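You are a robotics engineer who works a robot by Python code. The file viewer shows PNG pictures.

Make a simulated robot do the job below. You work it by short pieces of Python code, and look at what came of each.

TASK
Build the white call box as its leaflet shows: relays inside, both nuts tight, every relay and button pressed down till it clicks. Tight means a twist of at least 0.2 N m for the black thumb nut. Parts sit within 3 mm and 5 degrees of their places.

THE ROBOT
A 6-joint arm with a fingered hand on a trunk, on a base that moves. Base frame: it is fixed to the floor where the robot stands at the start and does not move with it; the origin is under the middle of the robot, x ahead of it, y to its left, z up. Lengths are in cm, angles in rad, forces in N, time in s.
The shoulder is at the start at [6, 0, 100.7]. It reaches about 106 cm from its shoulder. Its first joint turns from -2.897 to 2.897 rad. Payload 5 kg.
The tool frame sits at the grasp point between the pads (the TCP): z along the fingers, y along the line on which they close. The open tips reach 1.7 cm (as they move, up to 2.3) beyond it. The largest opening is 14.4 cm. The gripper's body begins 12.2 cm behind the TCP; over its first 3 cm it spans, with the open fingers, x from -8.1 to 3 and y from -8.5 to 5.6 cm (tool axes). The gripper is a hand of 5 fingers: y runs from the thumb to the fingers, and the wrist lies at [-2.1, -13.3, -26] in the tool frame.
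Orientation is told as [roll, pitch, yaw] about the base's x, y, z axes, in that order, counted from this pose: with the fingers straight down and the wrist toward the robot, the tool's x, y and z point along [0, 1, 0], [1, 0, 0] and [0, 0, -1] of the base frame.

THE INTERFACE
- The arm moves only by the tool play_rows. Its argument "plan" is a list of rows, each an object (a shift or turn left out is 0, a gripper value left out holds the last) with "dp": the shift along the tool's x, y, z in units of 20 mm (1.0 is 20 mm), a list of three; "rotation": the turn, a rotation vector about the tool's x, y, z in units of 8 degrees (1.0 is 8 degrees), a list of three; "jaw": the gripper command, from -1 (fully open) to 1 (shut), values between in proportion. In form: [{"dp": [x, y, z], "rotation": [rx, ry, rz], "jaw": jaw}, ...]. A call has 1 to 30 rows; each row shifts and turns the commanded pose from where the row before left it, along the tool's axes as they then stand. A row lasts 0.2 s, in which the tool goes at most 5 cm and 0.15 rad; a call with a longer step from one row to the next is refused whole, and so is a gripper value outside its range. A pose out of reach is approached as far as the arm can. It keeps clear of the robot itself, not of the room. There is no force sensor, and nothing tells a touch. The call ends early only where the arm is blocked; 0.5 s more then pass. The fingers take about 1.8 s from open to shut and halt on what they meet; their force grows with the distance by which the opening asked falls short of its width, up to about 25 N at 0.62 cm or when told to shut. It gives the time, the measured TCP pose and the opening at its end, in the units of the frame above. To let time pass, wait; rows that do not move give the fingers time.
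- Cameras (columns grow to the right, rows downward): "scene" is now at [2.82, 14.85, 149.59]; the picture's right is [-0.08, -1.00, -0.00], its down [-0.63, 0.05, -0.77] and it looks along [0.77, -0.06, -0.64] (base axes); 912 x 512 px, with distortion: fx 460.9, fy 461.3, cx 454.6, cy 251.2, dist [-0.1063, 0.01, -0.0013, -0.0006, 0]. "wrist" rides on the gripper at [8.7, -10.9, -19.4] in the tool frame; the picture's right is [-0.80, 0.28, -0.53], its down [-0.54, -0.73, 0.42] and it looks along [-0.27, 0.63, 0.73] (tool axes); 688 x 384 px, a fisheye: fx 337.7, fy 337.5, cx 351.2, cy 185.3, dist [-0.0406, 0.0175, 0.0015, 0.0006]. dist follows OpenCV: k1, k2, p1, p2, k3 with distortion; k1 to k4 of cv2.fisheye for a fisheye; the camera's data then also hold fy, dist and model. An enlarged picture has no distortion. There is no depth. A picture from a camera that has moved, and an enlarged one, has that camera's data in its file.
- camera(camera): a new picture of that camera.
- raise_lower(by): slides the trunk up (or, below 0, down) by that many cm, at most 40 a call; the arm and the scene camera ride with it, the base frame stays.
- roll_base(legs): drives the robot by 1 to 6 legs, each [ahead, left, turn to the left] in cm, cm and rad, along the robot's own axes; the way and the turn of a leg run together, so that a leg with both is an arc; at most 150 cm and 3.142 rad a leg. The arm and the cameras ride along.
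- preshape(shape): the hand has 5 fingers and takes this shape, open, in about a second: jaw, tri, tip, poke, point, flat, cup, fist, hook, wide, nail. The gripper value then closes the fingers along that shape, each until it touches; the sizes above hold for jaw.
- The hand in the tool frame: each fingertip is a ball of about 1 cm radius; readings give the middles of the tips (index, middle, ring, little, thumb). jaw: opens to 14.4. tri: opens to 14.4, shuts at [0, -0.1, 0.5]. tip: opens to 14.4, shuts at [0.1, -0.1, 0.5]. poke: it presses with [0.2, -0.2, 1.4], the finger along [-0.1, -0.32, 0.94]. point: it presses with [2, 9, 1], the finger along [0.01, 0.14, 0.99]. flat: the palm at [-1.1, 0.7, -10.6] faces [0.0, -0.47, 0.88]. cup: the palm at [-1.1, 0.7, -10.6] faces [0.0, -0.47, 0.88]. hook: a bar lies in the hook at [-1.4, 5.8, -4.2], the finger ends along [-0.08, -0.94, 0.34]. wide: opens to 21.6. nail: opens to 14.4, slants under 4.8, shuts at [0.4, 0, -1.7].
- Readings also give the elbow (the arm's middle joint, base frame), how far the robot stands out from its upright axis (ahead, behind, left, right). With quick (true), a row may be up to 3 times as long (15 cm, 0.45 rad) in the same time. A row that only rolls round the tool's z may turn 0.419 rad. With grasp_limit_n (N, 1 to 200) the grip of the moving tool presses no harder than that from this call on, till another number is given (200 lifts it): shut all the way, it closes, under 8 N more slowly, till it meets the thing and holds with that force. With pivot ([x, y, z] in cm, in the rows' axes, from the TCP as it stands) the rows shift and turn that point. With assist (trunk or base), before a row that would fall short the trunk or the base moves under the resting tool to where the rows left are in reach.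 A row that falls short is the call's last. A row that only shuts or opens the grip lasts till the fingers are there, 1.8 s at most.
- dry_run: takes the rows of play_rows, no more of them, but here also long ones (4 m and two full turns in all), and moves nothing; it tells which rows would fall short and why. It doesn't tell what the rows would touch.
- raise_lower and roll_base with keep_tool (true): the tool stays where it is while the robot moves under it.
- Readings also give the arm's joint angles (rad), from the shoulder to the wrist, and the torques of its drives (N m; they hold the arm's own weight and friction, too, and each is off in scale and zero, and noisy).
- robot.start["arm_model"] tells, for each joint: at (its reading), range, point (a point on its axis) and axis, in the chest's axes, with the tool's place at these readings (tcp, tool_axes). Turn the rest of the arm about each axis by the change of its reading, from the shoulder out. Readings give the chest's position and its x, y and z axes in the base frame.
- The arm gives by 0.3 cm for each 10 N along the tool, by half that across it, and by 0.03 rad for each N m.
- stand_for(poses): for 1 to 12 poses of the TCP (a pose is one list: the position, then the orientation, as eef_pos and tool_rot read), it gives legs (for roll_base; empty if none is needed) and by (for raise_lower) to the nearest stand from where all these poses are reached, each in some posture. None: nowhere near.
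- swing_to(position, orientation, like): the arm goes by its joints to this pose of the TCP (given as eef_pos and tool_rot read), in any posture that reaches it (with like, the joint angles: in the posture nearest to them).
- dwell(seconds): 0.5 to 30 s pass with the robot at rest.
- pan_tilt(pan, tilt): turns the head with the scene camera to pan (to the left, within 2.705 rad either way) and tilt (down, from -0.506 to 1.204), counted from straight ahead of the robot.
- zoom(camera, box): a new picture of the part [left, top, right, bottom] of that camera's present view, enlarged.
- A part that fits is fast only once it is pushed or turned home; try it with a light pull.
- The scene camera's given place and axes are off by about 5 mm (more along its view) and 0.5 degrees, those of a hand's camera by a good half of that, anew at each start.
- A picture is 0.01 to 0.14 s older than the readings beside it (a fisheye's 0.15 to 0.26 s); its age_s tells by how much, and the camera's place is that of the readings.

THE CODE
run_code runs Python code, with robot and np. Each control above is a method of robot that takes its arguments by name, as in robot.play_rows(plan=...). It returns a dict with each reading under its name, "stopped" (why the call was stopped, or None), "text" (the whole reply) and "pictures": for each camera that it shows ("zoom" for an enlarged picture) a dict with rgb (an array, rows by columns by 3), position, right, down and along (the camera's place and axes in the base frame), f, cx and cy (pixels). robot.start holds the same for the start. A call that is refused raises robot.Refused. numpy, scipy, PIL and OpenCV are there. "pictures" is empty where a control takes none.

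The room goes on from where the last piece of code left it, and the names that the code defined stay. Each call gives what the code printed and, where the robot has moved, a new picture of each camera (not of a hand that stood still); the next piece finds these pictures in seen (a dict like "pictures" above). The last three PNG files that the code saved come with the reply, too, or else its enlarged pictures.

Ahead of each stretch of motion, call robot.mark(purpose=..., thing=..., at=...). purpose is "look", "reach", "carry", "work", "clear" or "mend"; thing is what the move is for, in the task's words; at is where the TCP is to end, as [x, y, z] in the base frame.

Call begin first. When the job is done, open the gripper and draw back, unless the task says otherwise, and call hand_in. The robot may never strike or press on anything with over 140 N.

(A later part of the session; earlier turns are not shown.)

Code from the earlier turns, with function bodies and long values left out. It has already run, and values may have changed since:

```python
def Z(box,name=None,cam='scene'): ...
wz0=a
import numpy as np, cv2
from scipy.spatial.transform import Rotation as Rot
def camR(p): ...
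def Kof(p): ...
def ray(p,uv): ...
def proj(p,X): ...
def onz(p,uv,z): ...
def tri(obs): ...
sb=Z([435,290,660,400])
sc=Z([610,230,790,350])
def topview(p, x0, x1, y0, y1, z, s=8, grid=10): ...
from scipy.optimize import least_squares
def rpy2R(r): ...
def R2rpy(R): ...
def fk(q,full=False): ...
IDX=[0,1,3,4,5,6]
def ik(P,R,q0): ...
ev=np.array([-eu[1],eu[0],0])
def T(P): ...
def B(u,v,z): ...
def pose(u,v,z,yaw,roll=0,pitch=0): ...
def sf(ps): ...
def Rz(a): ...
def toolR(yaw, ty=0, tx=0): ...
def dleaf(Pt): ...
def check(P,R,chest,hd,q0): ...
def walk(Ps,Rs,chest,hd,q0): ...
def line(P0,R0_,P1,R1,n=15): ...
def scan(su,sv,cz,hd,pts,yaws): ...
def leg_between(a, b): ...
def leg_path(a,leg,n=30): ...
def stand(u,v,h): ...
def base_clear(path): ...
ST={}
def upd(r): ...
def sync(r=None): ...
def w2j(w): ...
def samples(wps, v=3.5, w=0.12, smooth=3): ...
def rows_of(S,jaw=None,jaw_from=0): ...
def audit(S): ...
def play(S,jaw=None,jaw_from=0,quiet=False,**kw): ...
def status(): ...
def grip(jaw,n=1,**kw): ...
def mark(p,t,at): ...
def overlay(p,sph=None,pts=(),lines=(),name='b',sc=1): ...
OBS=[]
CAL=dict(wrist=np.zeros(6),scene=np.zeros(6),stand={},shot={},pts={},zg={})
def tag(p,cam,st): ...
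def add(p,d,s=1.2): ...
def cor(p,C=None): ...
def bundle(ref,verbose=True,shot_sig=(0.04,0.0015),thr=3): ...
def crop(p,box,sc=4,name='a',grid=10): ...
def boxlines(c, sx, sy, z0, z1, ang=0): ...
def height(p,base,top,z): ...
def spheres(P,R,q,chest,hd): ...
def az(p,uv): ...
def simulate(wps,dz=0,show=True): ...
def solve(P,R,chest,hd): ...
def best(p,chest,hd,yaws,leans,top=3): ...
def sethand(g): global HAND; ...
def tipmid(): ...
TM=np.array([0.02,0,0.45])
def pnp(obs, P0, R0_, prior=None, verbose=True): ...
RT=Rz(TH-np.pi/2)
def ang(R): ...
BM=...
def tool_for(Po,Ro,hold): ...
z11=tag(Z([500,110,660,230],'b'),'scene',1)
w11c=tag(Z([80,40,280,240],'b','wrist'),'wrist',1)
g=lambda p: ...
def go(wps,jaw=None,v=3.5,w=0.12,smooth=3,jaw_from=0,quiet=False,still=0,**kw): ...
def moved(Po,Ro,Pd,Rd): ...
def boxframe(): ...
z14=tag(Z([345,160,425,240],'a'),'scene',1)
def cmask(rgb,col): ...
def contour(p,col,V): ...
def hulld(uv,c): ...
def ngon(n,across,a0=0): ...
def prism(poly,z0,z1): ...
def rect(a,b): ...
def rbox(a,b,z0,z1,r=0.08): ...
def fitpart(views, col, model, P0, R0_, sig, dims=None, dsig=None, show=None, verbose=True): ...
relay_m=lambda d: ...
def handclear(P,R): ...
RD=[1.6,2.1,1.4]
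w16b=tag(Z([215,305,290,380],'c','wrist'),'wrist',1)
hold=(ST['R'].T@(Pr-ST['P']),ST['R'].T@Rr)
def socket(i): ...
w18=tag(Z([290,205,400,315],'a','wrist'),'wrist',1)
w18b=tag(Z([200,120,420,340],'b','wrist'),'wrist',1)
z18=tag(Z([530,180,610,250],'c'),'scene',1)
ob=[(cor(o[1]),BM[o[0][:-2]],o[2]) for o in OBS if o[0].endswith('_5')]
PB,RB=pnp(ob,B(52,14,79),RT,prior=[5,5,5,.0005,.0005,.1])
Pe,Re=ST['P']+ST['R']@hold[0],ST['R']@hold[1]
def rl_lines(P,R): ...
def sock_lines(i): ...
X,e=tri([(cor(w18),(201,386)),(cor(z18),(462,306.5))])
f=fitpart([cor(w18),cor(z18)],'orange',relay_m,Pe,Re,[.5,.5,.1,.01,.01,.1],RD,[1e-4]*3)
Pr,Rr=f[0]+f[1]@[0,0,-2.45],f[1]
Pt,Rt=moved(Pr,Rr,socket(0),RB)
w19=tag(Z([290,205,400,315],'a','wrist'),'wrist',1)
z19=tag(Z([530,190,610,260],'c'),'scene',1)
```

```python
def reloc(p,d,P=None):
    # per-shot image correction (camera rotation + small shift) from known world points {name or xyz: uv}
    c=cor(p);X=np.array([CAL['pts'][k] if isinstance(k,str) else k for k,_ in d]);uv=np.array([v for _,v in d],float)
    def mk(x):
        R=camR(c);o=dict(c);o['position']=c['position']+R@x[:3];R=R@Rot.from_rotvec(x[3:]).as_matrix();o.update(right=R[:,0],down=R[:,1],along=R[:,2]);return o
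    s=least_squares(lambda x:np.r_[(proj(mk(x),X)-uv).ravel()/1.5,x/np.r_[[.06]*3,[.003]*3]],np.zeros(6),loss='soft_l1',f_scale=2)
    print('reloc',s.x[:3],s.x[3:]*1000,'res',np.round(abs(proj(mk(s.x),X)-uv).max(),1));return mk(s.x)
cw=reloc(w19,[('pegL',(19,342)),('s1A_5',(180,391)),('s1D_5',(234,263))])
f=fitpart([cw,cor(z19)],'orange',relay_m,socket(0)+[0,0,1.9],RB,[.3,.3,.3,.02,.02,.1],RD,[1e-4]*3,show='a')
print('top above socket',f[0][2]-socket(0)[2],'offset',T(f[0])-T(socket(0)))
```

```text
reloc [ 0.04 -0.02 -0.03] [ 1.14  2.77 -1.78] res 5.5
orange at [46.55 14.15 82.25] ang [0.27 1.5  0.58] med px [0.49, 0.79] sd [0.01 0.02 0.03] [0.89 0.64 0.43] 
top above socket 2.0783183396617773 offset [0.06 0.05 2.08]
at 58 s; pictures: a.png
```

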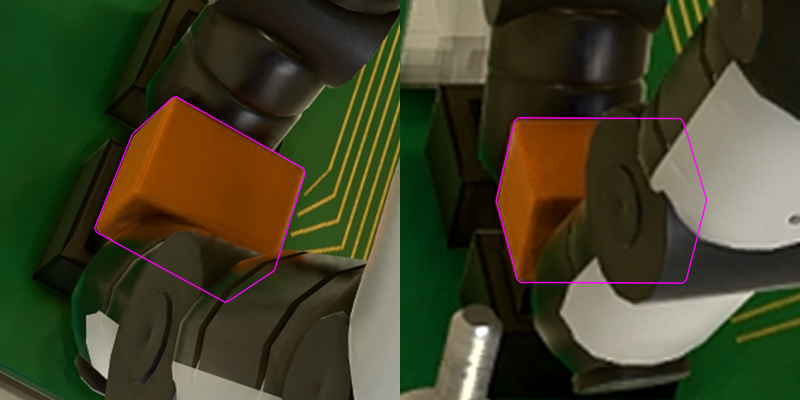

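```python
def force(tq0=None):
    # rough tip force from the drives' torque change
    p,R,pts,axs=fk(ST['q'],True);J=np.array([np.cross(axs[i],p-pts[i])/100 for i in IDX])
    return J
mark('work','relay',ST['cP']-[0,0,0.5])
r=go([(ST['cP']-[0,0,0.5],None,0.25)],still=1,grasp_limit_n=25)
w20=tag(Z([290,205,400,315],'b','wrist'),'wrist',1)
z20=tag(Z([530,190,610,260],'c'),'scene',1)
f=fitpart([cor(w20),cor(z20)],'orange',relay_m,socket(0)+[0,0,1.7],RB,[.3,.3,.3,.02,.02,.1],RD,[1e-4]*3,show='a')
print('top above socket',f[0][2]-socket(0)[2],'offset',T(f[0])-T(socket(0)),force()[:,2])
```

```text
t 59.4 T [46.52 14.02 81.82] err [ 0.04 -0.24  0.65] rot [-5.  2. -6.] gap 1.28 q [ 0.26  0.63  0.    1.53  0.53  0.52 -0.92] tq [-1.06, -23.45, -0.24, -10.06, 0.49, -0.87, -0.21]
orange at [46.08 14.29 82.5 ] ang [-0.44  0.59  2.82] med px [0.79, 2.18] sd [0.01 0.02 0.03] [0.92 0.69 0.48] 
top above socket 2.3248289202231547 offset [-0.42  0.19  2.32] [ 0.   -0.72 -0.48  0.07 -0.03  0.02]
at 59 s; pictures: scene, wrist, b.png, c.png, a.png
```

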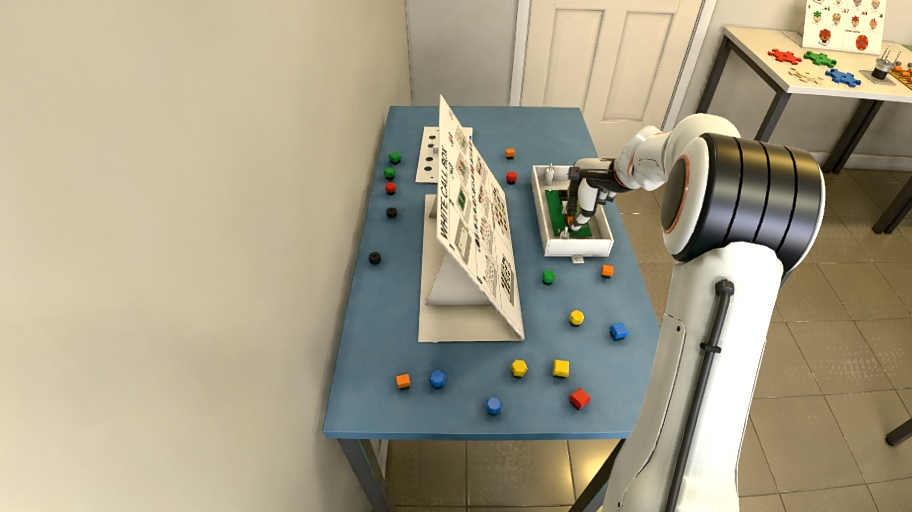

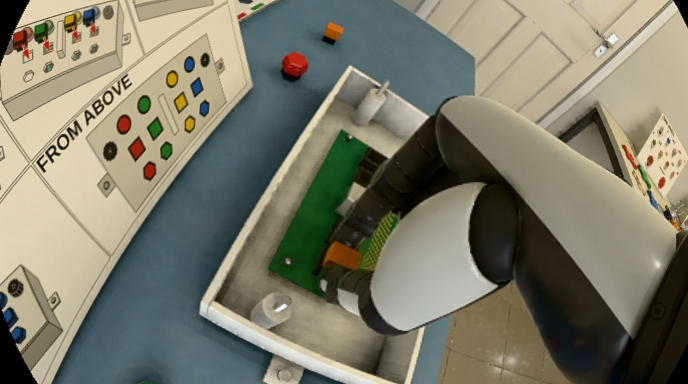

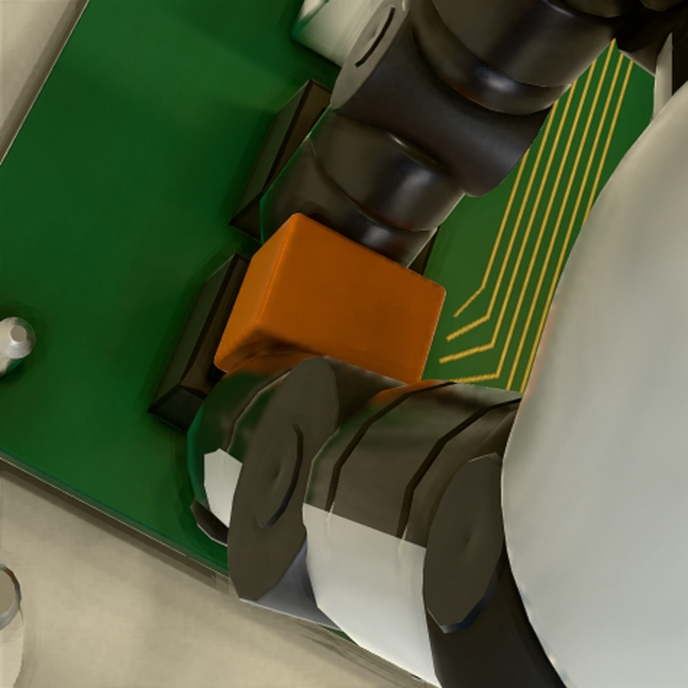

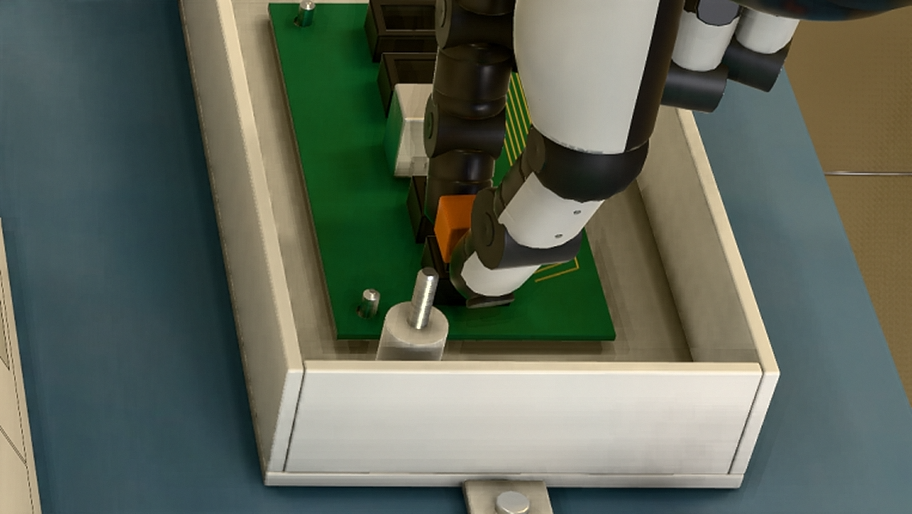

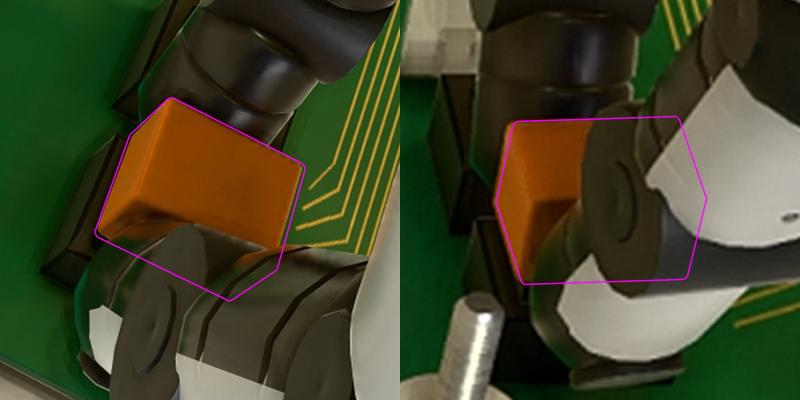

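```python
mark('clear','relay',ST['P']+[0,0,3])
r=go([(ST['cP']+[0,0,0.5],None,0.5)],quiet=True)
grip(w2j(2.8))
r=go([(ST['cP']+[0,0,3.0],None,1.5)],still=1)
w21=tag(Z([260,205,400,345],'b','wrist'),'wrist',1)
z21=tag(Z([530,190,610,260],'c'),'scene',1)
```

```text
grip gap 3.13 tips [-0.13, 2.78, 0.5] [0.02, -2.52, 0.43] None
t 62.6 T [46.55 14.08 84.82] err [ 0.1  -0.25  0.15] rot [-1.  1. -3.] gap 2.75 q [ 0.26  0.59  0.    1.52  0.45  0.58 -0.86] tq [0.3, -29.32, -0.26, -14.53, 0.83, -0.88, -0.03]
at 63 s; pictures: scene, wrist, b.png, c.png
```

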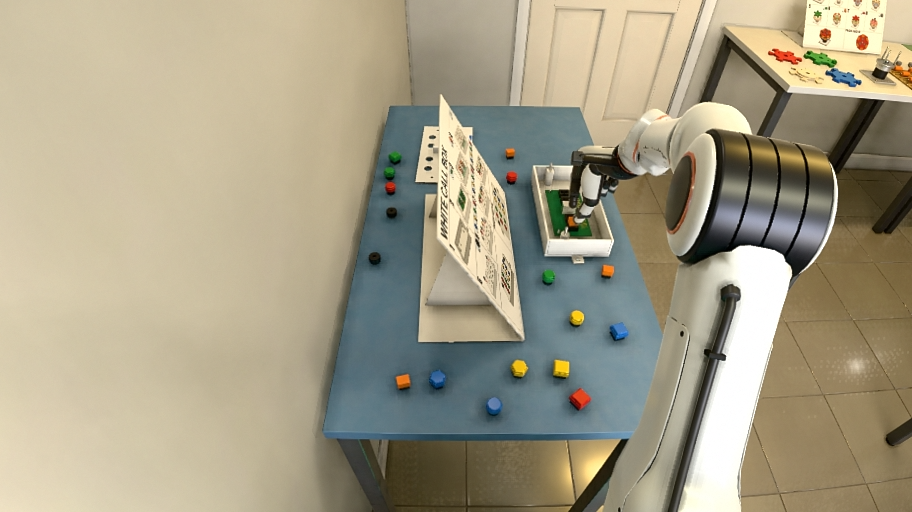

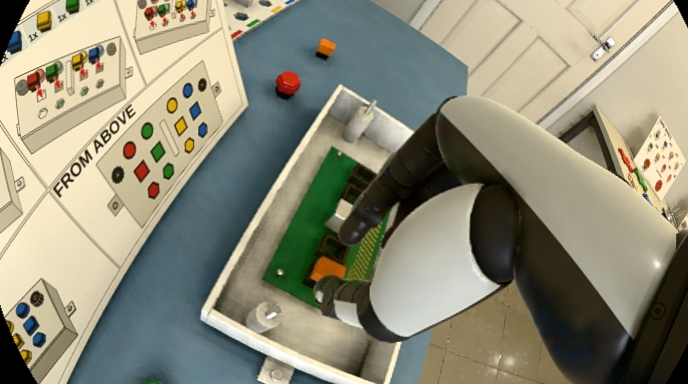

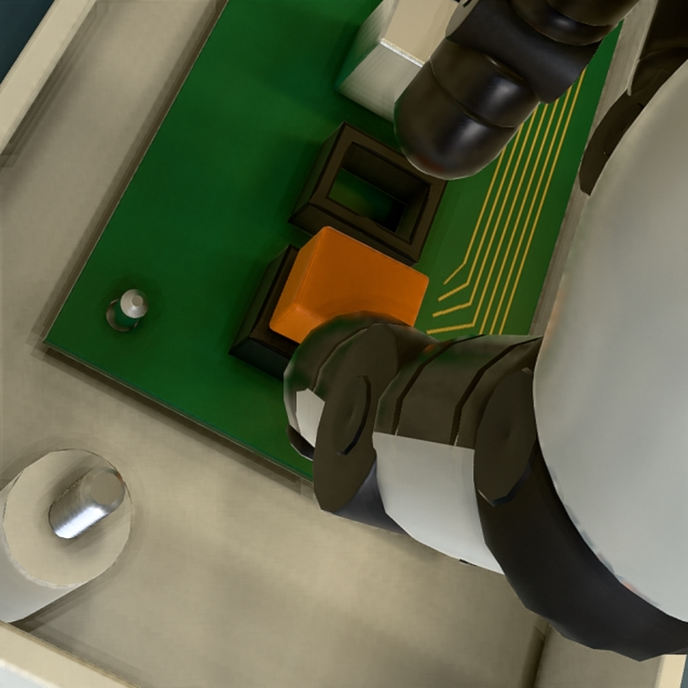

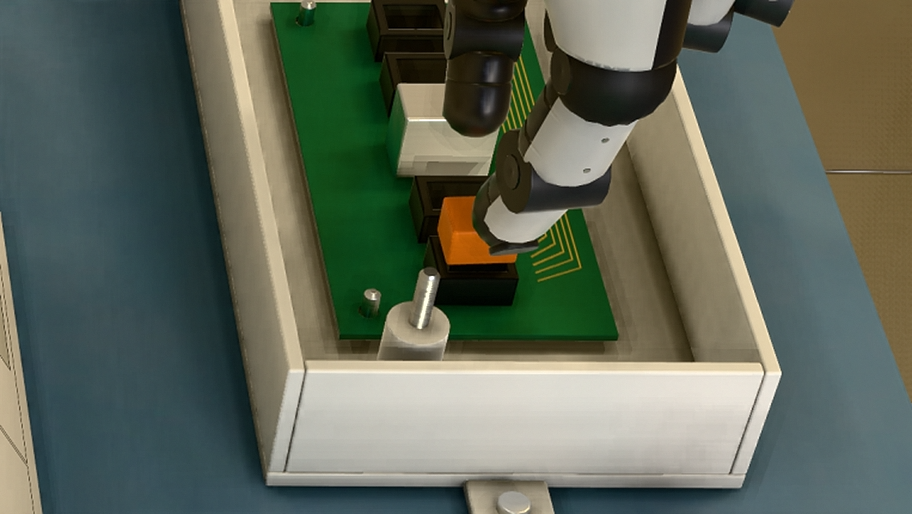

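```python
cw=reloc(w21,[('pegL',(135,302)),('bdBL_5',(47,341)),('canA_5',(379,38)),('s1D_5',(291,244)),('studL',(107,485))])
cs=reloc(z21,[('pegL',(373,293)),('bdBL_5',(340,335)),('bdFL_5',(617,337)),('studL',(429,271)),('boxBLt',(288,370)),('boxFLt',(781,372))])
f=fitpart([cw,cs],'orange',relay_m,socket(0)+[0,0,1.9],RB,[.3,.3,.3,.02,.02,.1],RD,[1e-4]*3,show='a')
print('top above socket',f[0][2]-socket(0)[2],'offset',T(f[0])-T(socket(0)))
print('nuts',T(CAL['pts']['nutA']),T(CAL['pts']['nutB']),T(onz(cor(w16b),(351,329),CAL['zg']['nut'])))
```

```text
reloc [-0.06  0.06 -0.07] [-0.39  0.48  2.58] res 5.0
reloc [ 0.    0.01 -0.01] [-0.15  0.11  0.13] res 1.8
orange at [46.37 14.18 82.11] ang [-0.7  -0.26  1.6 ] med px [0.28, 0.34] sd [0.01 0.02 0.02] [0.8  0.61 0.51] 
top above socket 1.940298700354333 offset [-0.13  0.08  1.94]
nuts [37.23 56.99 79.57] [51.83 55.   79.57] [36.85 56.77 79.57]
at 63 s; pictures: a.png
```

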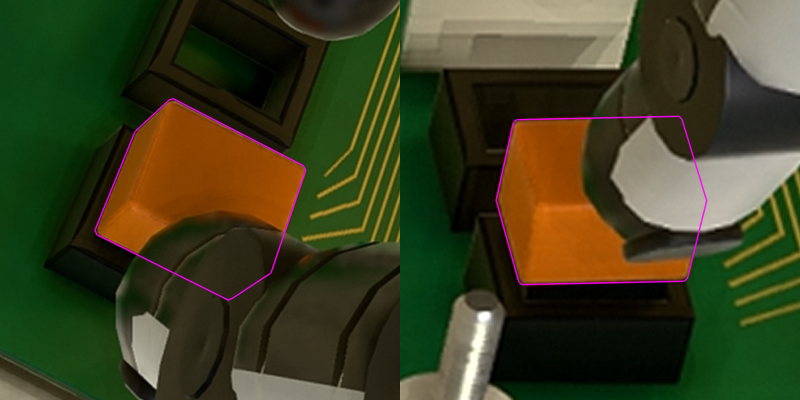

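```python
add(w16b,dict(nutA=(351,329)),3.0);add(z14,dict(nutA=(349,390),nutB=(471,100)))
C,D=bundle(1,verbose=False);print(C['wrist'],C['zg']['nut'],T(C['pts']['nutA']),T(C['pts']['nutB']))
sethand(4.0)
Rg=toolR(np.radians(-65),0.03);nz=C['zg']['nut']
Pg=C['pts']['nutA']+[0,0,-0.42]-Rg@TM
wps=[(B(45,18,96),ST['cR']),(B(42,30,109),Rg),(B(39,43,111.5),Rg),(B(37,53,107),Rg),(B(36.8,54.8,95),Rg),(Pg+[0,0,3.5]-0.9*ev,Rg,2.5)]
sync();S=samples(wps);print(audit(S),audit(samples(wps+[(Pg,Rg)])))
mark('reach','thumb nut',Pg)
r=play(S+[S[-1]],jaw=w2j(4.0))
w22=tag(Z([260,205,400,345],'b','wrist'),'wrist',1)
z22=tag(Z([290,110,520,300],'c'),'scene',1)
```

```text
[-0.08 -0.09  0.58 -0.    0.    0.  ] 79.77555711749142 [36.87 56.87 79.78] [51.43 54.89 79.77]
{'e': np.float64(0.0), 'm': np.float64(0.88), 'q5': np.float64(0.36), 'dq': np.float64(0.09), 'leaf': (np.float64(1.9), 'wrist'), 'wall': (np.float64(2.5), 'hand6'), 'q': array([-0.43,  0.51,  0.  ,  1.68, -0.01,  0.36, -0.15]), 'n': 26} {'e': np.float64(0.0), 'm': np.float64(0.88), 'q5': np.float64(0.28), 'dq': np.float64(0.09), 'leaf': (np.float64(0.9), 'wrist'), 'wall': (np.float64(1.6), 'hand6'), 'q': array([-0.45,  0.57,  0.  ,  1.68, -0.01,  0.28, -0.1 ]), 'n': 27}
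t 68.8 T [36.74 55.97 83.3 ] err [-0.02  0.14 -0.01] rot [3. 4. 8.] gap 3.85 q [-0.43  0.5   0.    1.68 -0.01  0.36 -0.16] tq [0.45, -27.34, -0.31, -14.29, 0.14, -1.88, -0.08]
at 69 s; pictures: scene, wrist, b.png, c.png
```

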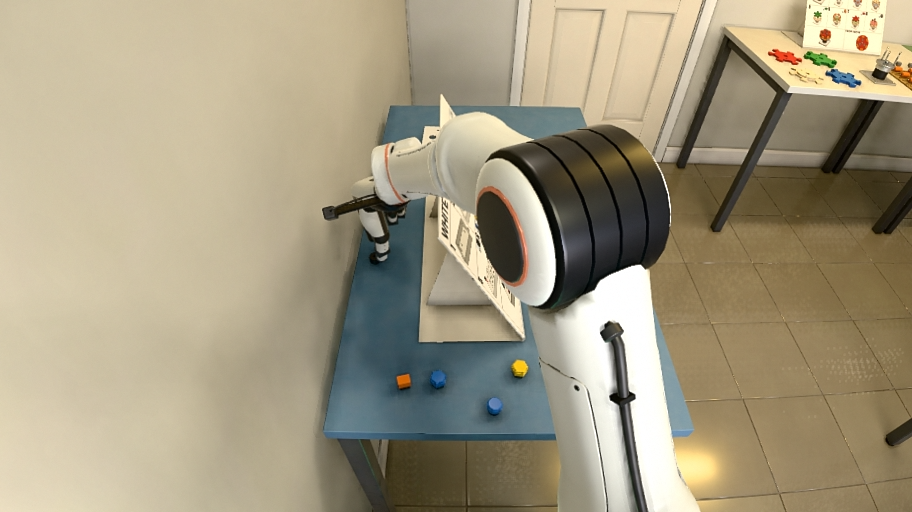

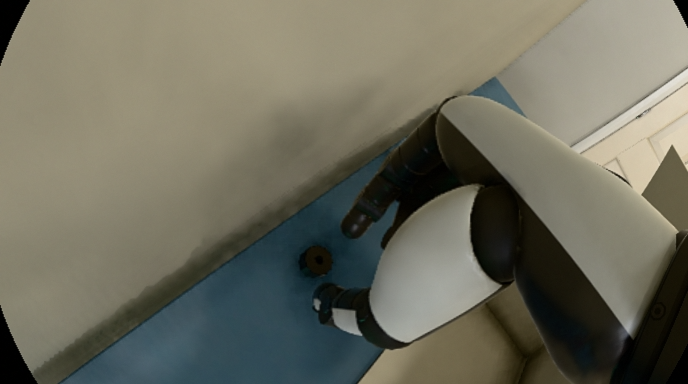

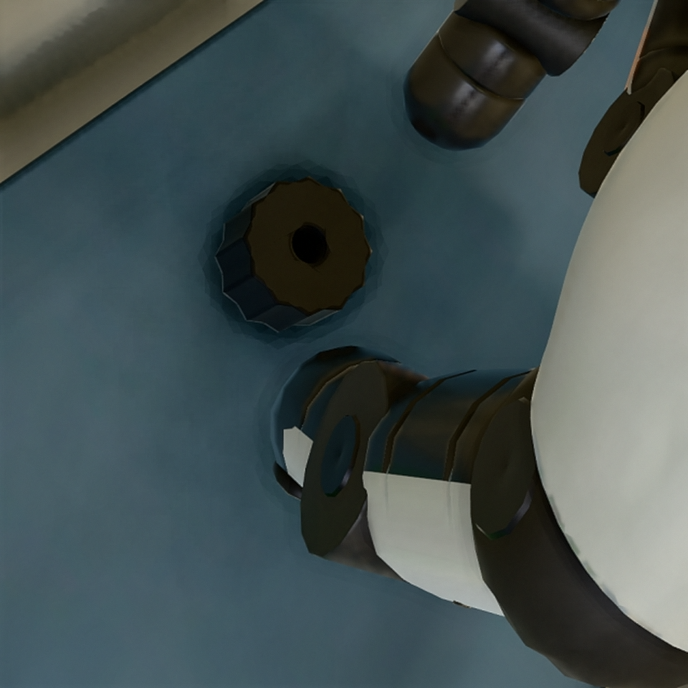

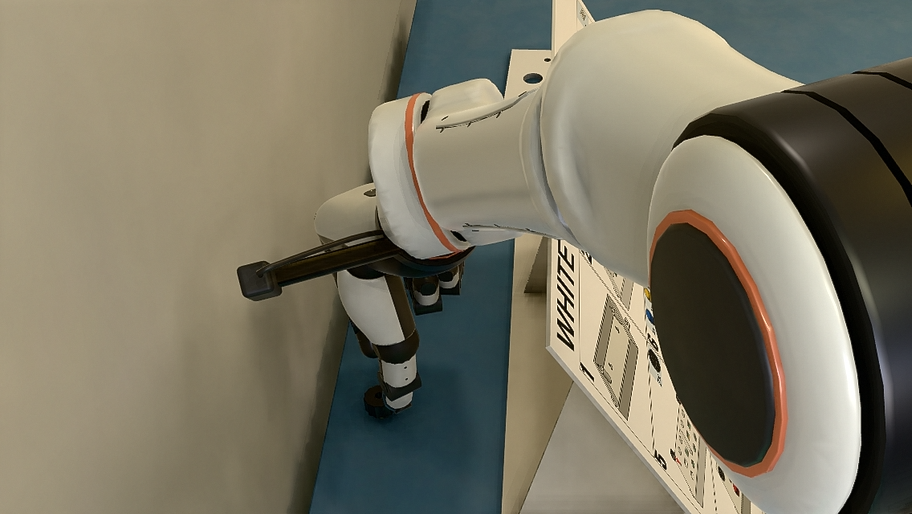

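```python
add(w22,dict(nutA=(309,244)),2.0)
C,D=bundle(1,verbose=False);print(C['wrist'],C['zg'],T(C['pts']['nutA']),T(onz(cor(w22),(309,244),79.7)))
Pn=onz(cor(w22),(309,244),79.7)
sync();Pg=Pn+[0,0,-0.45]-Rg@TM
mark('reach','thumb nut',Pg)
r=go([(Pg+[0,0,1.8]-0.1*ev,Rg,1.3),(Pg,Rg,0.9)])
grip(1.0,n=2,grasp_limit_n=10);status()
w23=tag(Z([290,205,400,315],'a','wrist'),'wrist',1)
```

```text
[-0.08 -0.09  0.59 -0.    0.    0.  ] {'board': np.float64(78.26661355309582), 'btn': np.float64(80.33893306294256), 'can': np.float64(80.7357739490839), 'nut': np.float64(79.75781627827354), 'pad': np.float64(78.7531318298266), 'peg': np.float64(79.82086156111136), 'rim': np.float64(82.61130787403327), 'sock': np.float64(79.42250479692905), 'stud': np.float64(84.60032128090471)} [36.87 56.88 79.76] [36.9  56.88 79.7 ]
t 70.4 T [37.02 56.97 79.78] err [ 0.14 -0.05  0.08] rot [-7.  1. -1.] gap 3.91 q [-0.45  0.56  0.    1.68 -0.04  0.28 -0.07] tq [0.06, -27.2, -0.32, -12.22, 0.03, -1.71, -0.07]
grip gap 1.93 tips [0.14, 1.97, 0.64] [-0.01, -2.3, 0.48] None
t 71.3 T [37.07 56.84 79.88] err [ 0.04 -0.14  0.18] rot [-12.  -2.  -1.] gap 1.93 q [-0.45  0.56  0.    1.68 -0.04  0.28 -0.07] tq [0.12, -26.02, -0.34, -11.39, -0.1, -1.29, -0.08]
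at 71 s; pictures: scene, wrist, a.png
```

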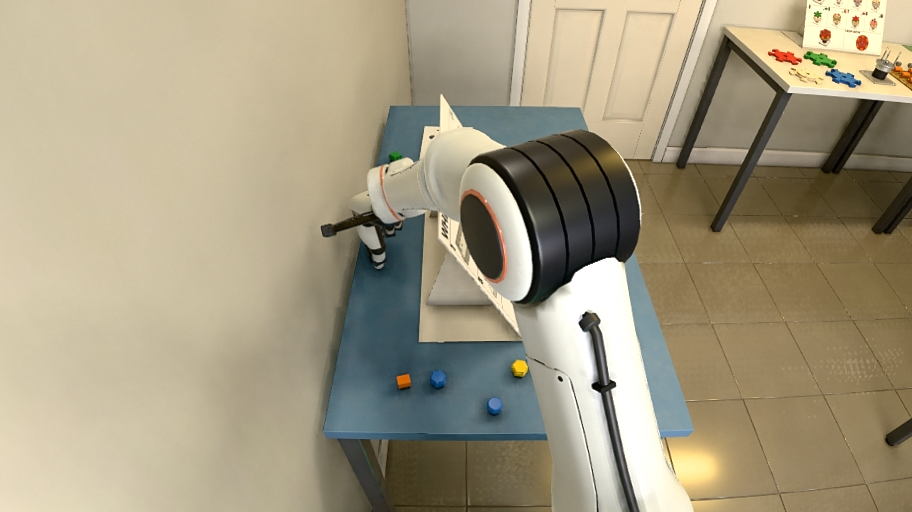

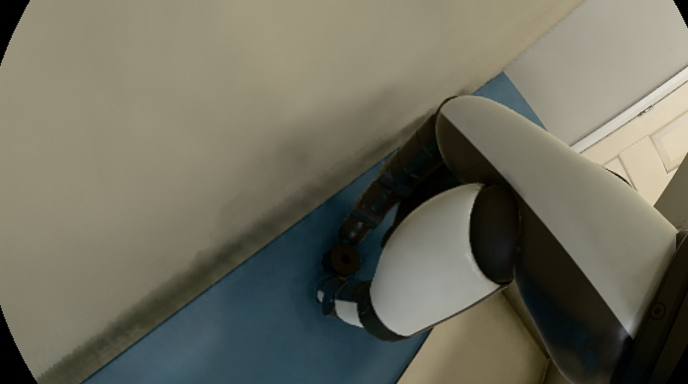

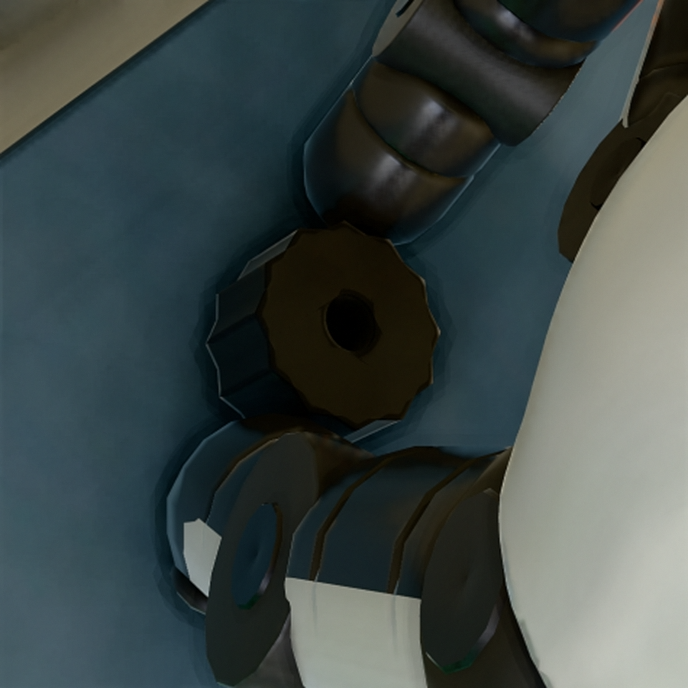

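```python
print('nut in tool',ST['R'].T@(onz(cor(w23),(352,322),79.75)-ST['P']))
Rp=ST['cR'];Pp=B(26.5,13.5,79.92)
wps=[(ST['cP']+[0,0,3.5]-0.8*ev,Rp,1.5),(B(36.8,54.8,95),Rp),(B(36.5,53,107),Rp),(B(33,41,110),Rp),(B(28,22,101),Rp),(Pp+[0,0,8],Rp),(Pp+[0,0,1.5],Rp,2.2),(Pp,Rp,0.8)]
S=samples(wps);print(audit(S));print(robot.dry_run(plan=rows_of(S)[:30])['text'])
mark('carry','thumb nut',Pp)
r=play(S)
w24=tag(Z([290,205,400,315],'a','wrist'),'wrist',1)
```

```text
nut in tool [ 0.25 -0.04  0.14]
{'e': np.float64(0.0), 'm': np.float64(0.46), 'q5': np.float64(0.29), 'dq': np.float64(0.1), 'leaf': (np.float64(0.9), 'wrist'), 'wall': (np.float64(1.7), 'hand6'), 'q': array([ 0.43,  0.3 ,  0.  ,  2.1 ,  0.89,  0.67, -1.89]), 'n': 31}
every row is in reach
fingertips at the last pose, as now bent (base frame): [[59.7, -18.9, 79.3], [56.9, -18.3, 86.5], [54.9, -19.6, 87.7], [53.7, -20.7, 88.5], [56.6, -16.0, 79.5]]
t 78.9 T [26.17 13.44 79.84] err [-0.18  0.28 -0.08] rot [-1. -6. -4.] gap 1.96 q [ 0.44  0.29  0.    2.11  0.9   0.67 -1.91] tq [0.54, -19.36, -0.31, -10.19, 0.99, 0.65, -0.09]
at 79 s; pictures: scene, wrist, a.png
```

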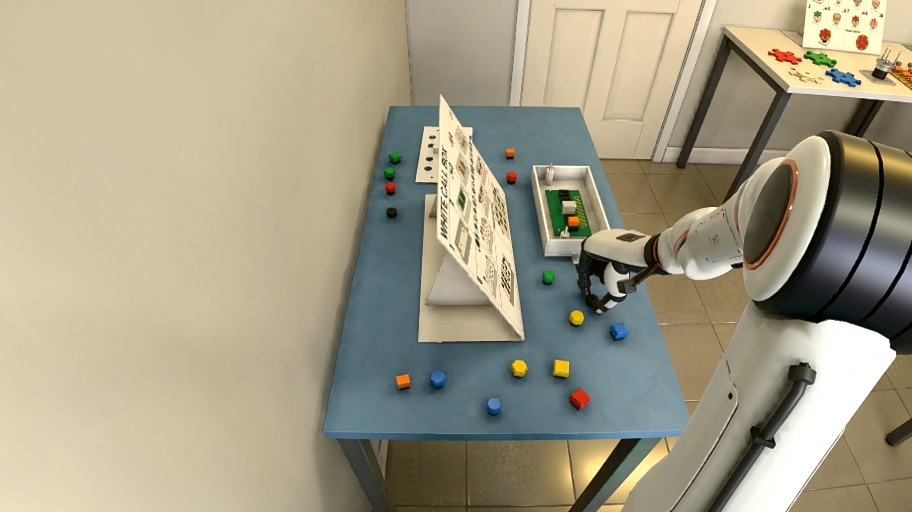

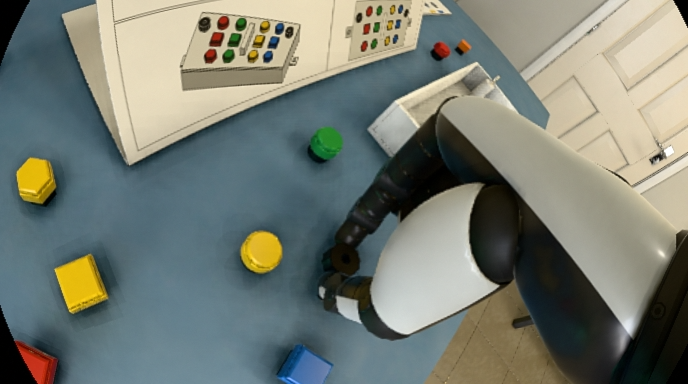

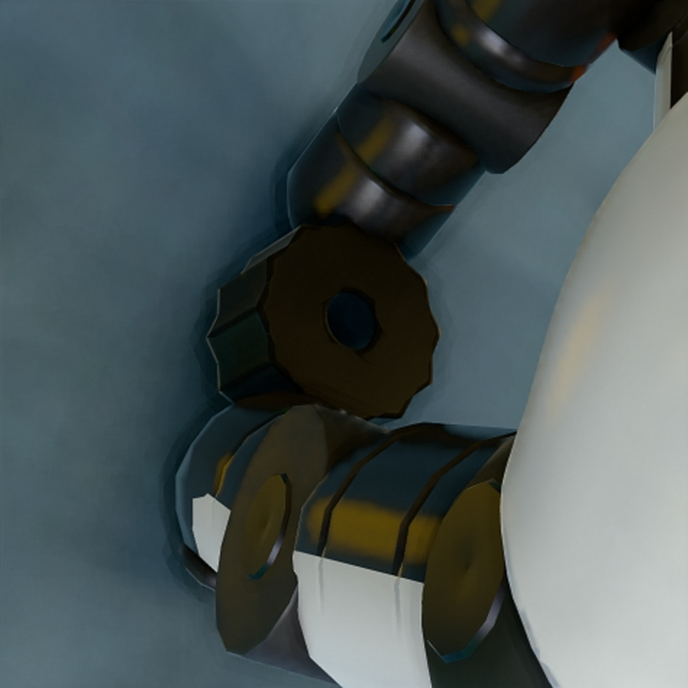

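```python
BZ={}
BZ['yr']=[tag(Z([225,215,300,290],None,'wrist'),'wrist',1)]
BZ['gr']=[tag(Z([290,110,360,180],None,'wrist'),'wrist',1)]
BZ['ys']=[tag(Z([45,245,120,320],None,'wrist'),'wrist',1)]
BZ['yh']=[tag(Z([5,145,75,215],None,'wrist'),'wrist',1)]
mark('clear','thumb nut',ST['P']+[0,0,5])
grip(w2j(4.0))
sethand(4.0)
Rg=toolR(np.radians(-60),-0.16)
Pg=CAL['pts']['nutB']*[1,1,0]+[0,0,79.4]-Rg@TM
wps=[(ST['cP']+[0,0,5],ST['cR'],2.2),(B(31,22,101),ST['cR']),(B(41,39,111),Rg),(B(50,51,108),Rg),(B(51.3,53.5,95),Rg),(Pg+[0,0,3.5]-0.4*ev,Rg,2.5)]
S=samples(wps);print(audit(S),audit(samples(wps+[(Pg,Rg)])))
mark('reach','thumb nut',Pg)
r=play(S+[S[-1]])
w25=tag(Z([260,205,400,345],'b','wrist'),'wrist',1)
z25=tag(Z([290,90,520,280],'c'),'scene',1)
```

```text
grip gap 3.94 tips [0.03, 3.03, 0.55] [-0.02, -3.3, 0.37] None
{'e': np.float64(0.0), 'm': np.float64(0.47), 'q5': np.float64(0.63), 'dq': np.float64(0.13), 'leaf': (np.float64(3.5), 'wrist'), 'wall': (np.float64(2.0), 'cam'), 'q': array([-0.38,  0.86,  0.  ,  1.08, -0.24,  0.63, -0.3 ]), 'n': 29} {'e': np.float64(0.0), 'm': np.float64(0.47), 'q5': np.float64(0.56), 'dq': np.float64(0.13), 'leaf': (np.float64(1.7), 'fore'), 'wall': (np.float64(1.6), 'cam'), 'q': array([-0.39,  0.91,  0.  ,  1.09, -0.24,  0.56, -0.26]), 'n': 30}
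t 88.0 T [51.44 54.47 83.31] err [-0.06 -0.06 -0.04] rot [-3. -1.  0.] gap 3.94 q [-0.38  0.85  0.    1.1  -0.25  0.61 -0.28] tq [0.28, -34.92, -0.26, -15.08, -0.03, -2.07, -0.06]
at 88 s; pictures: scene, wrist, b.png, c.png
```

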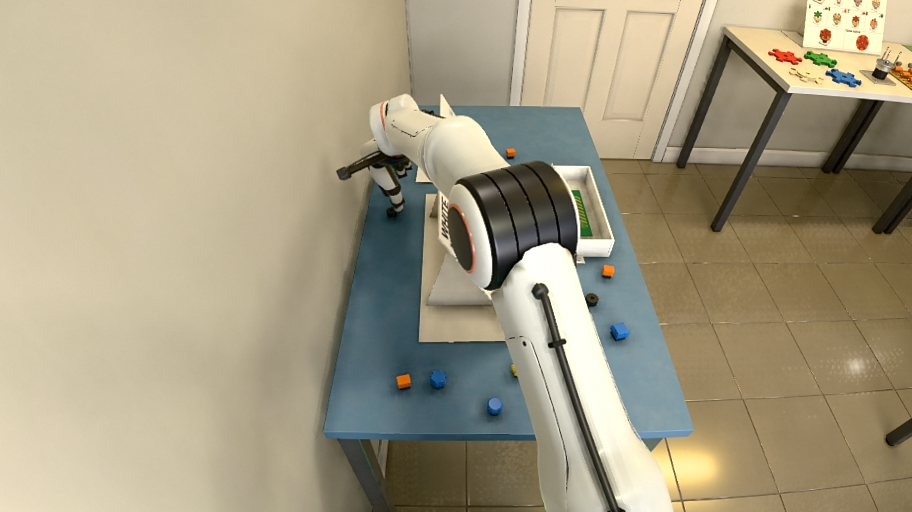

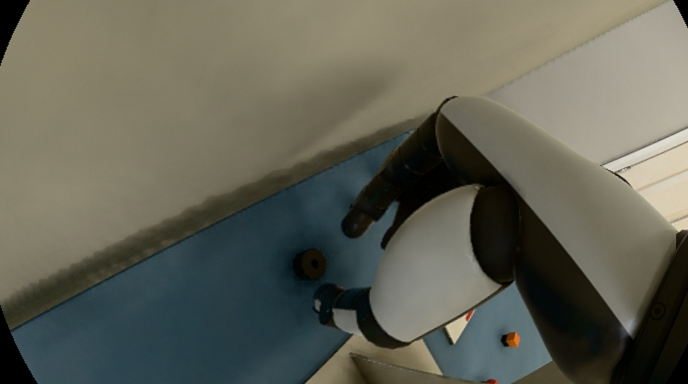

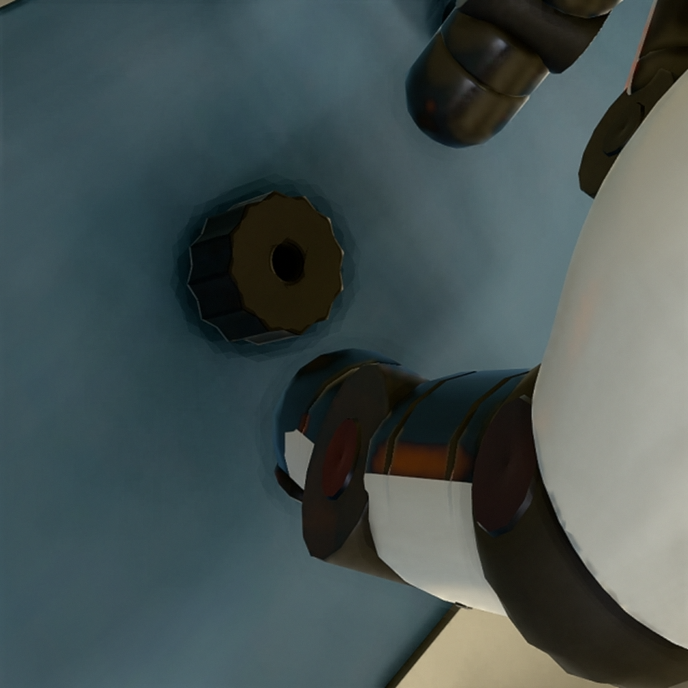

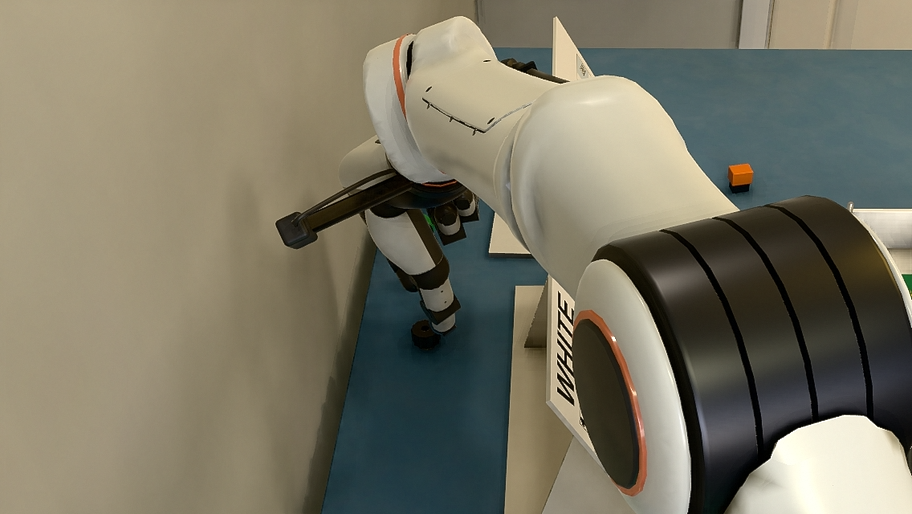

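```python
Pn=onz(cor(w25),(288,262),79.75);print(T(Pn))
sync();Pg=Pn+[0,0,-0.38]-Rg@(TM+[0.1,0,0])
mark('reach','thumb nut',Pg)
r=go([(Pg+[0,0,1.8]-0.05*ev,Rg,1.3),(Pg,Rg,0.9)])
grip(1.0,n=2,grasp_limit_n=10);status();zg_=ST['P'][2]
Rp=ST['cR'];Pp=B(25.3,5.5,zg_+0.05)
mark('carry','thumb nut',Pp)
r=go([(ST['cP']+[0,0,3.5]-0.4*ev,Rp,1.5)])
w26=tag(Z([290,205,400,315],'a','wrist'),'wrist',1)
```

```text
[51.28 54.72 79.75]
t 89.5 T [51.19 54.66 79.84] err [-0.07  0.1   0.01] rot [-2.  0.  0.] gap 3.94 q [-0.39  0.89  0.    1.13 -0.24  0.54 -0.25] tq [0.07, -34.92, -0.27, -14.87, -0.07, -2.17, 0.01]
grip gap 1.88 tips [0.08, 1.71, 0.61] [-0.01, -2.29, 0.5] None
t 91.2 T [51.17 54.65 79.84] err [-0.08  0.11  0.01] rot [-2.  0.  0.] gap 1.88 q [-0.39  0.89  0.    1.13 -0.24  0.54 -0.25] tq [0.23, -35.06, -0.2, -15.14, -0.1, -2.0, -0.03]
t 92.6 T [51.14 54.2  83.33] err [-0.13  0.12 -0.  ] rot [3. 0. 0.] gap 1.68 q [-0.38  0.84  0.    1.11 -0.24  0.61 -0.29] tq [0.47, -34.42, -0.25, -15.4, -0.09, -1.97, -0.04]
at 93 s; pictures: scene, wrist, a.png
```

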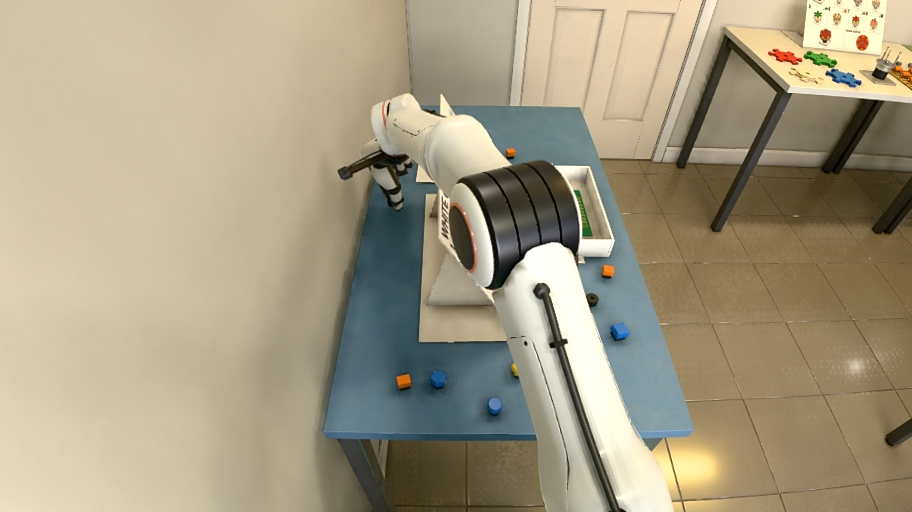

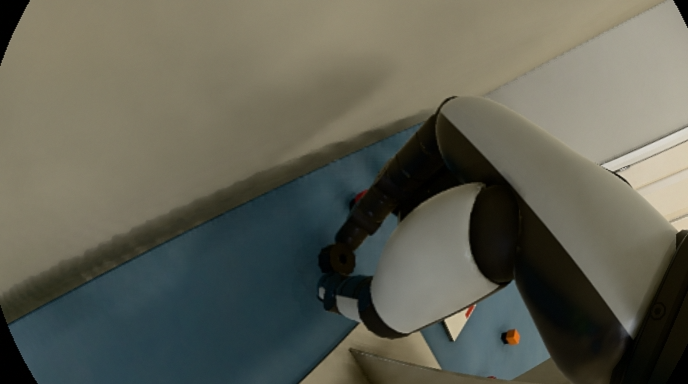

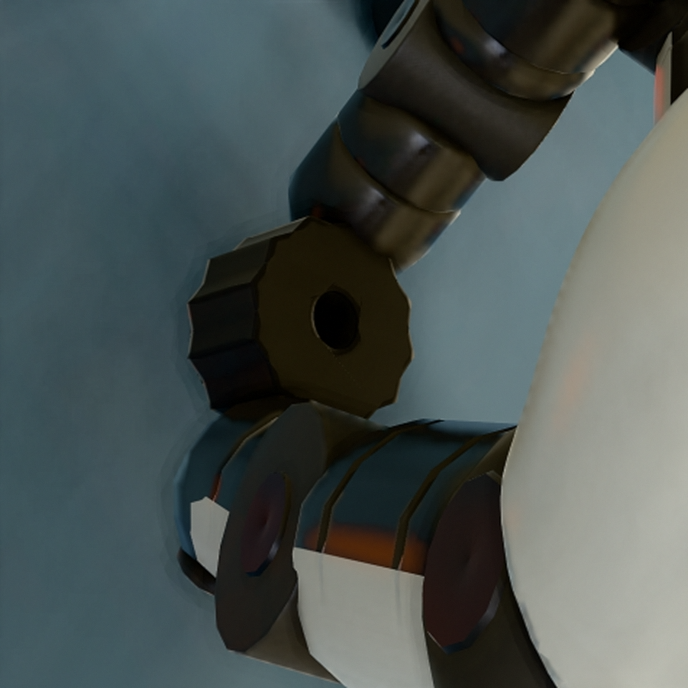

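```python
wps=[(B(51,53.5,95),Rp),(B(49.5,51,107.5),Rp),(B(41,39,110.5),Rp),(B(30,18,101),Rp),(Pp+[0,0,8],Rp),(Pp+[0,0,1.5],Rp,2.2),(Pp,Rp,0.8)]
S=samples(wps);print(audit(S));print(robot.dry_run(plan=rows_of(S)[:30])['text'])
mark('carry','thumb nut',Pp)
r=play(S)
w27=tag(Z([290,205,400,315],'a','wrist'),'wrist',1)
```

```text
{'e': np.float64(0.0), 'm': np.float64(0.45), 'q5': np.float64(0.63), 'dq': np.float64(0.13), 'leaf': (np.float64(3.4), 'hand12'), 'wall': (np.float64(2.4), 'cam'), 'q': array([ 0.56,  0.29,  0.  ,  2.11,  0.93,  0.65, -2.2 ]), 'n': 31}
every row is in reach
fingertips at the last pose, as now bent (base frame): [[51.8, -20.5, 79.4], [50.1, -19.0, 88.4], [48.6, -20.4, 89.7], [47.5, -21.7, 90.7], [48.6, -18.0, 79.6]]
t 100.0 T [25.05  5.56 79.89] err [-0.04  0.26  0.  ] rot [ 4. -1.  0.] gap 1.96 q [ 0.55  0.28  0.    2.12  0.93  0.64 -2.2 ] tq [-0.07, -21.17, -0.28, -11.19, 1.32, 0.89, -0.05]
at 100 s; pictures: scene, wrist, a.png
```

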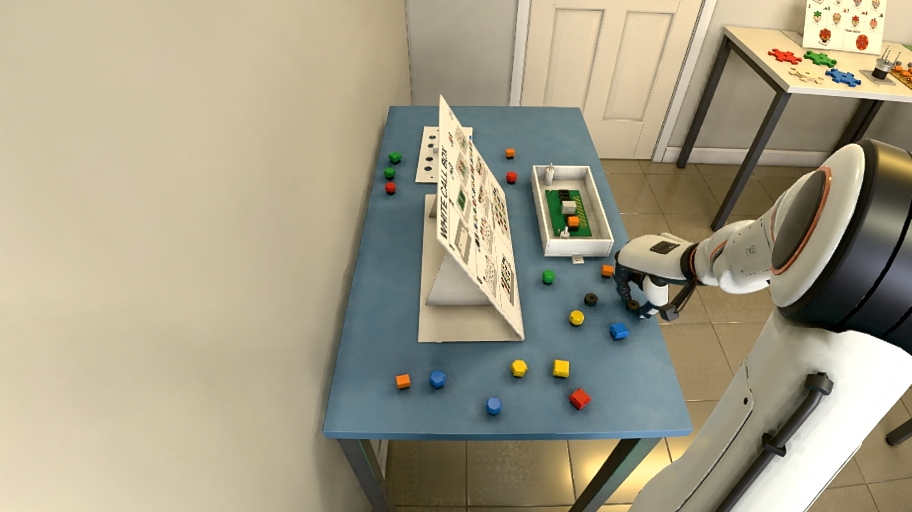

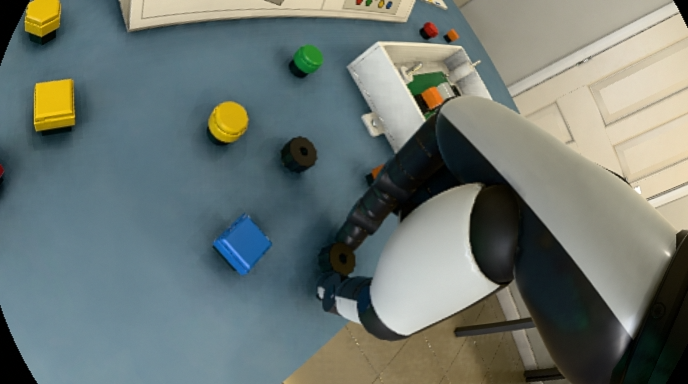

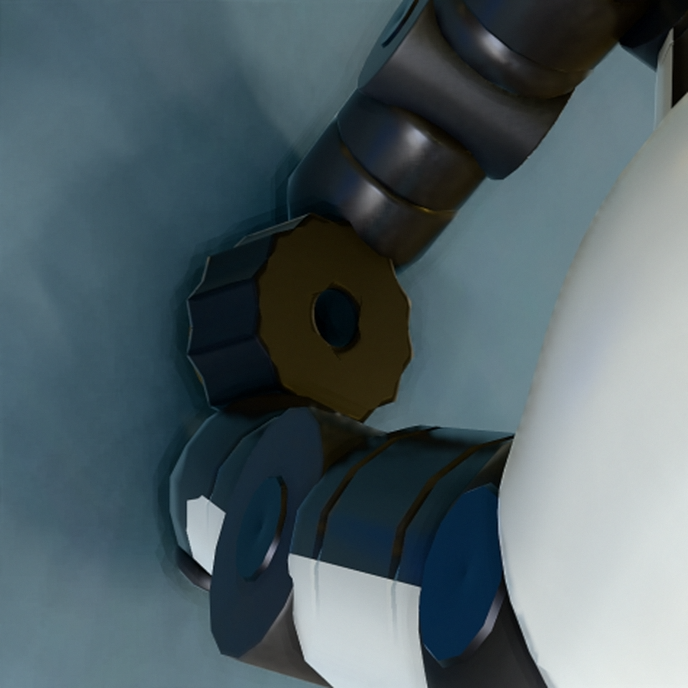

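```python
BZ['bs']=[tag(Z([205,205,285,285],None,'wrist'),'wrist',1)]
BZ['yr'].append(tag(Z([195,90,265,160],None,'wrist'),'wrist',1))
BZ['ys'].append(tag(Z([20,70,95,145],None,'wrist'),'wrist',1))
BZ['yh'].append(tag(Z([10,0,80,60],None,'wrist'),'wrist',1))
BZ['gr'].append(tag(Z([275,30,340,95],None,'wrist'),'wrist',1))
z27=tag(Z([560,255,660,345],'c'),'scene',1)
z27b=tag(Z([480,135,560,195]),'scene',1)
best_=None
for a0 in (-60,-20,20,60):
    f=fitpart([cor(z27),cor(sb),cor(wz0),cor(w11c)],'orange',relay_m,B(32.8,8,80.45),RT@Rz(np.radians(a0)),[1,1,.1,1e-4,1e-4,.5],RD,[1e-4]*3)
    if best_ is None or f[3]<best_[3]: best_=f
R2=fitpart([cor(z27),cor(sb),cor(wz0),cor(w11c)],'orange',relay_m,*best_[:2],[1,1,.1,1e-4,1e-4,.5],RD,[1e-4]*3,show='a')
best_=None
for a0 in (-60,-20,20,60):
    f=fitpart([cor(z27b),cor(sc),cor(z11)],'orange',relay_m,B(73,26.5,80.45),RT@Rz(np.radians(a0)),[1,1,.1,1e-4,1e-4,.5],RD,[1e-4]*3)
    if f and (best_ is None or f[3]<best_[3]): best_=f
R4_=fitpart([cor(z27b),cor(sc),cor(z11)],'orange',relay_m,*best_[:2],[1,1,.1,1e-4,1e-4,.5],RD,[1e-4]*3,show='b')
```

```text
orange at [33.43  9.02 80.35] ang [ -0.     0.   -12.15] med px [0.47, 0.49, 0.32] sd [0.01 0.01 0.02] [0.01 0.01 0.72] 
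orange at [33.43  9.02 80.35] ang [ -0.     0.   -12.12] med px [0.47, 0.49, 0.32] sd [0.01 0.01 0.02] [0.01 0.01 0.72] 
orange at [33.43  9.02 80.35] ang [ -0.     0.   -12.08] med px [0.47, 0.49, 0.32] sd [0.01 0.01 0.02] [0.01 0.01 0.73] 
orange at [33.42  9.02 80.37] ang [ 0.    0.   46.12] med px [3.26, 2.04, 2.24] sd [0.01 0.02 0.02] [0.01 0.01 1.07] 
orange at [33.39  9.01 80.39] ang [ -0.    0.  -10.7] med px [0.6, 0.47, 0.41, 0.4] sd [0.01 0.01 0.01] [0.01 0.01 0.45] 
orange at [75.15 25.93 80.38] ang [ -0.    0.  -67.4] med px [2.7, 2.7, 1.6] sd [0.02 0.04 0.03] [0.01 0.01 0.9 ] 
orange at [75.27 25.92 80.36] ang [-0.   -0.   12.46] med px [0.64, 0.48, 0.67] sd [0.01 0.03 0.02] [0.01 0.01 0.87] 
orange at [75.27 25.92 80.36] ang [-0.   -0.   12.52] med px [0.64, 0.47, 0.67] sd [0.01 0.03 0.02] [0.01 0.01 0.87] 
orange at [75.27 25.92 80.36] ang [-0.   -0.   12.56] med px [0.65, 0.47, 0.67] sd [0.01 0.03 0.02] [0.01 0.01 0.87] 
orange at [75.28 25.91 80.35] ang [-0.   -0.   12.49] med px [0.64, 0.45, 0.66] sd [0.01 0.03 0.02] [0.01 0.01 0.87]
at 100 s; pictures: c.png, a.png, b.png
```

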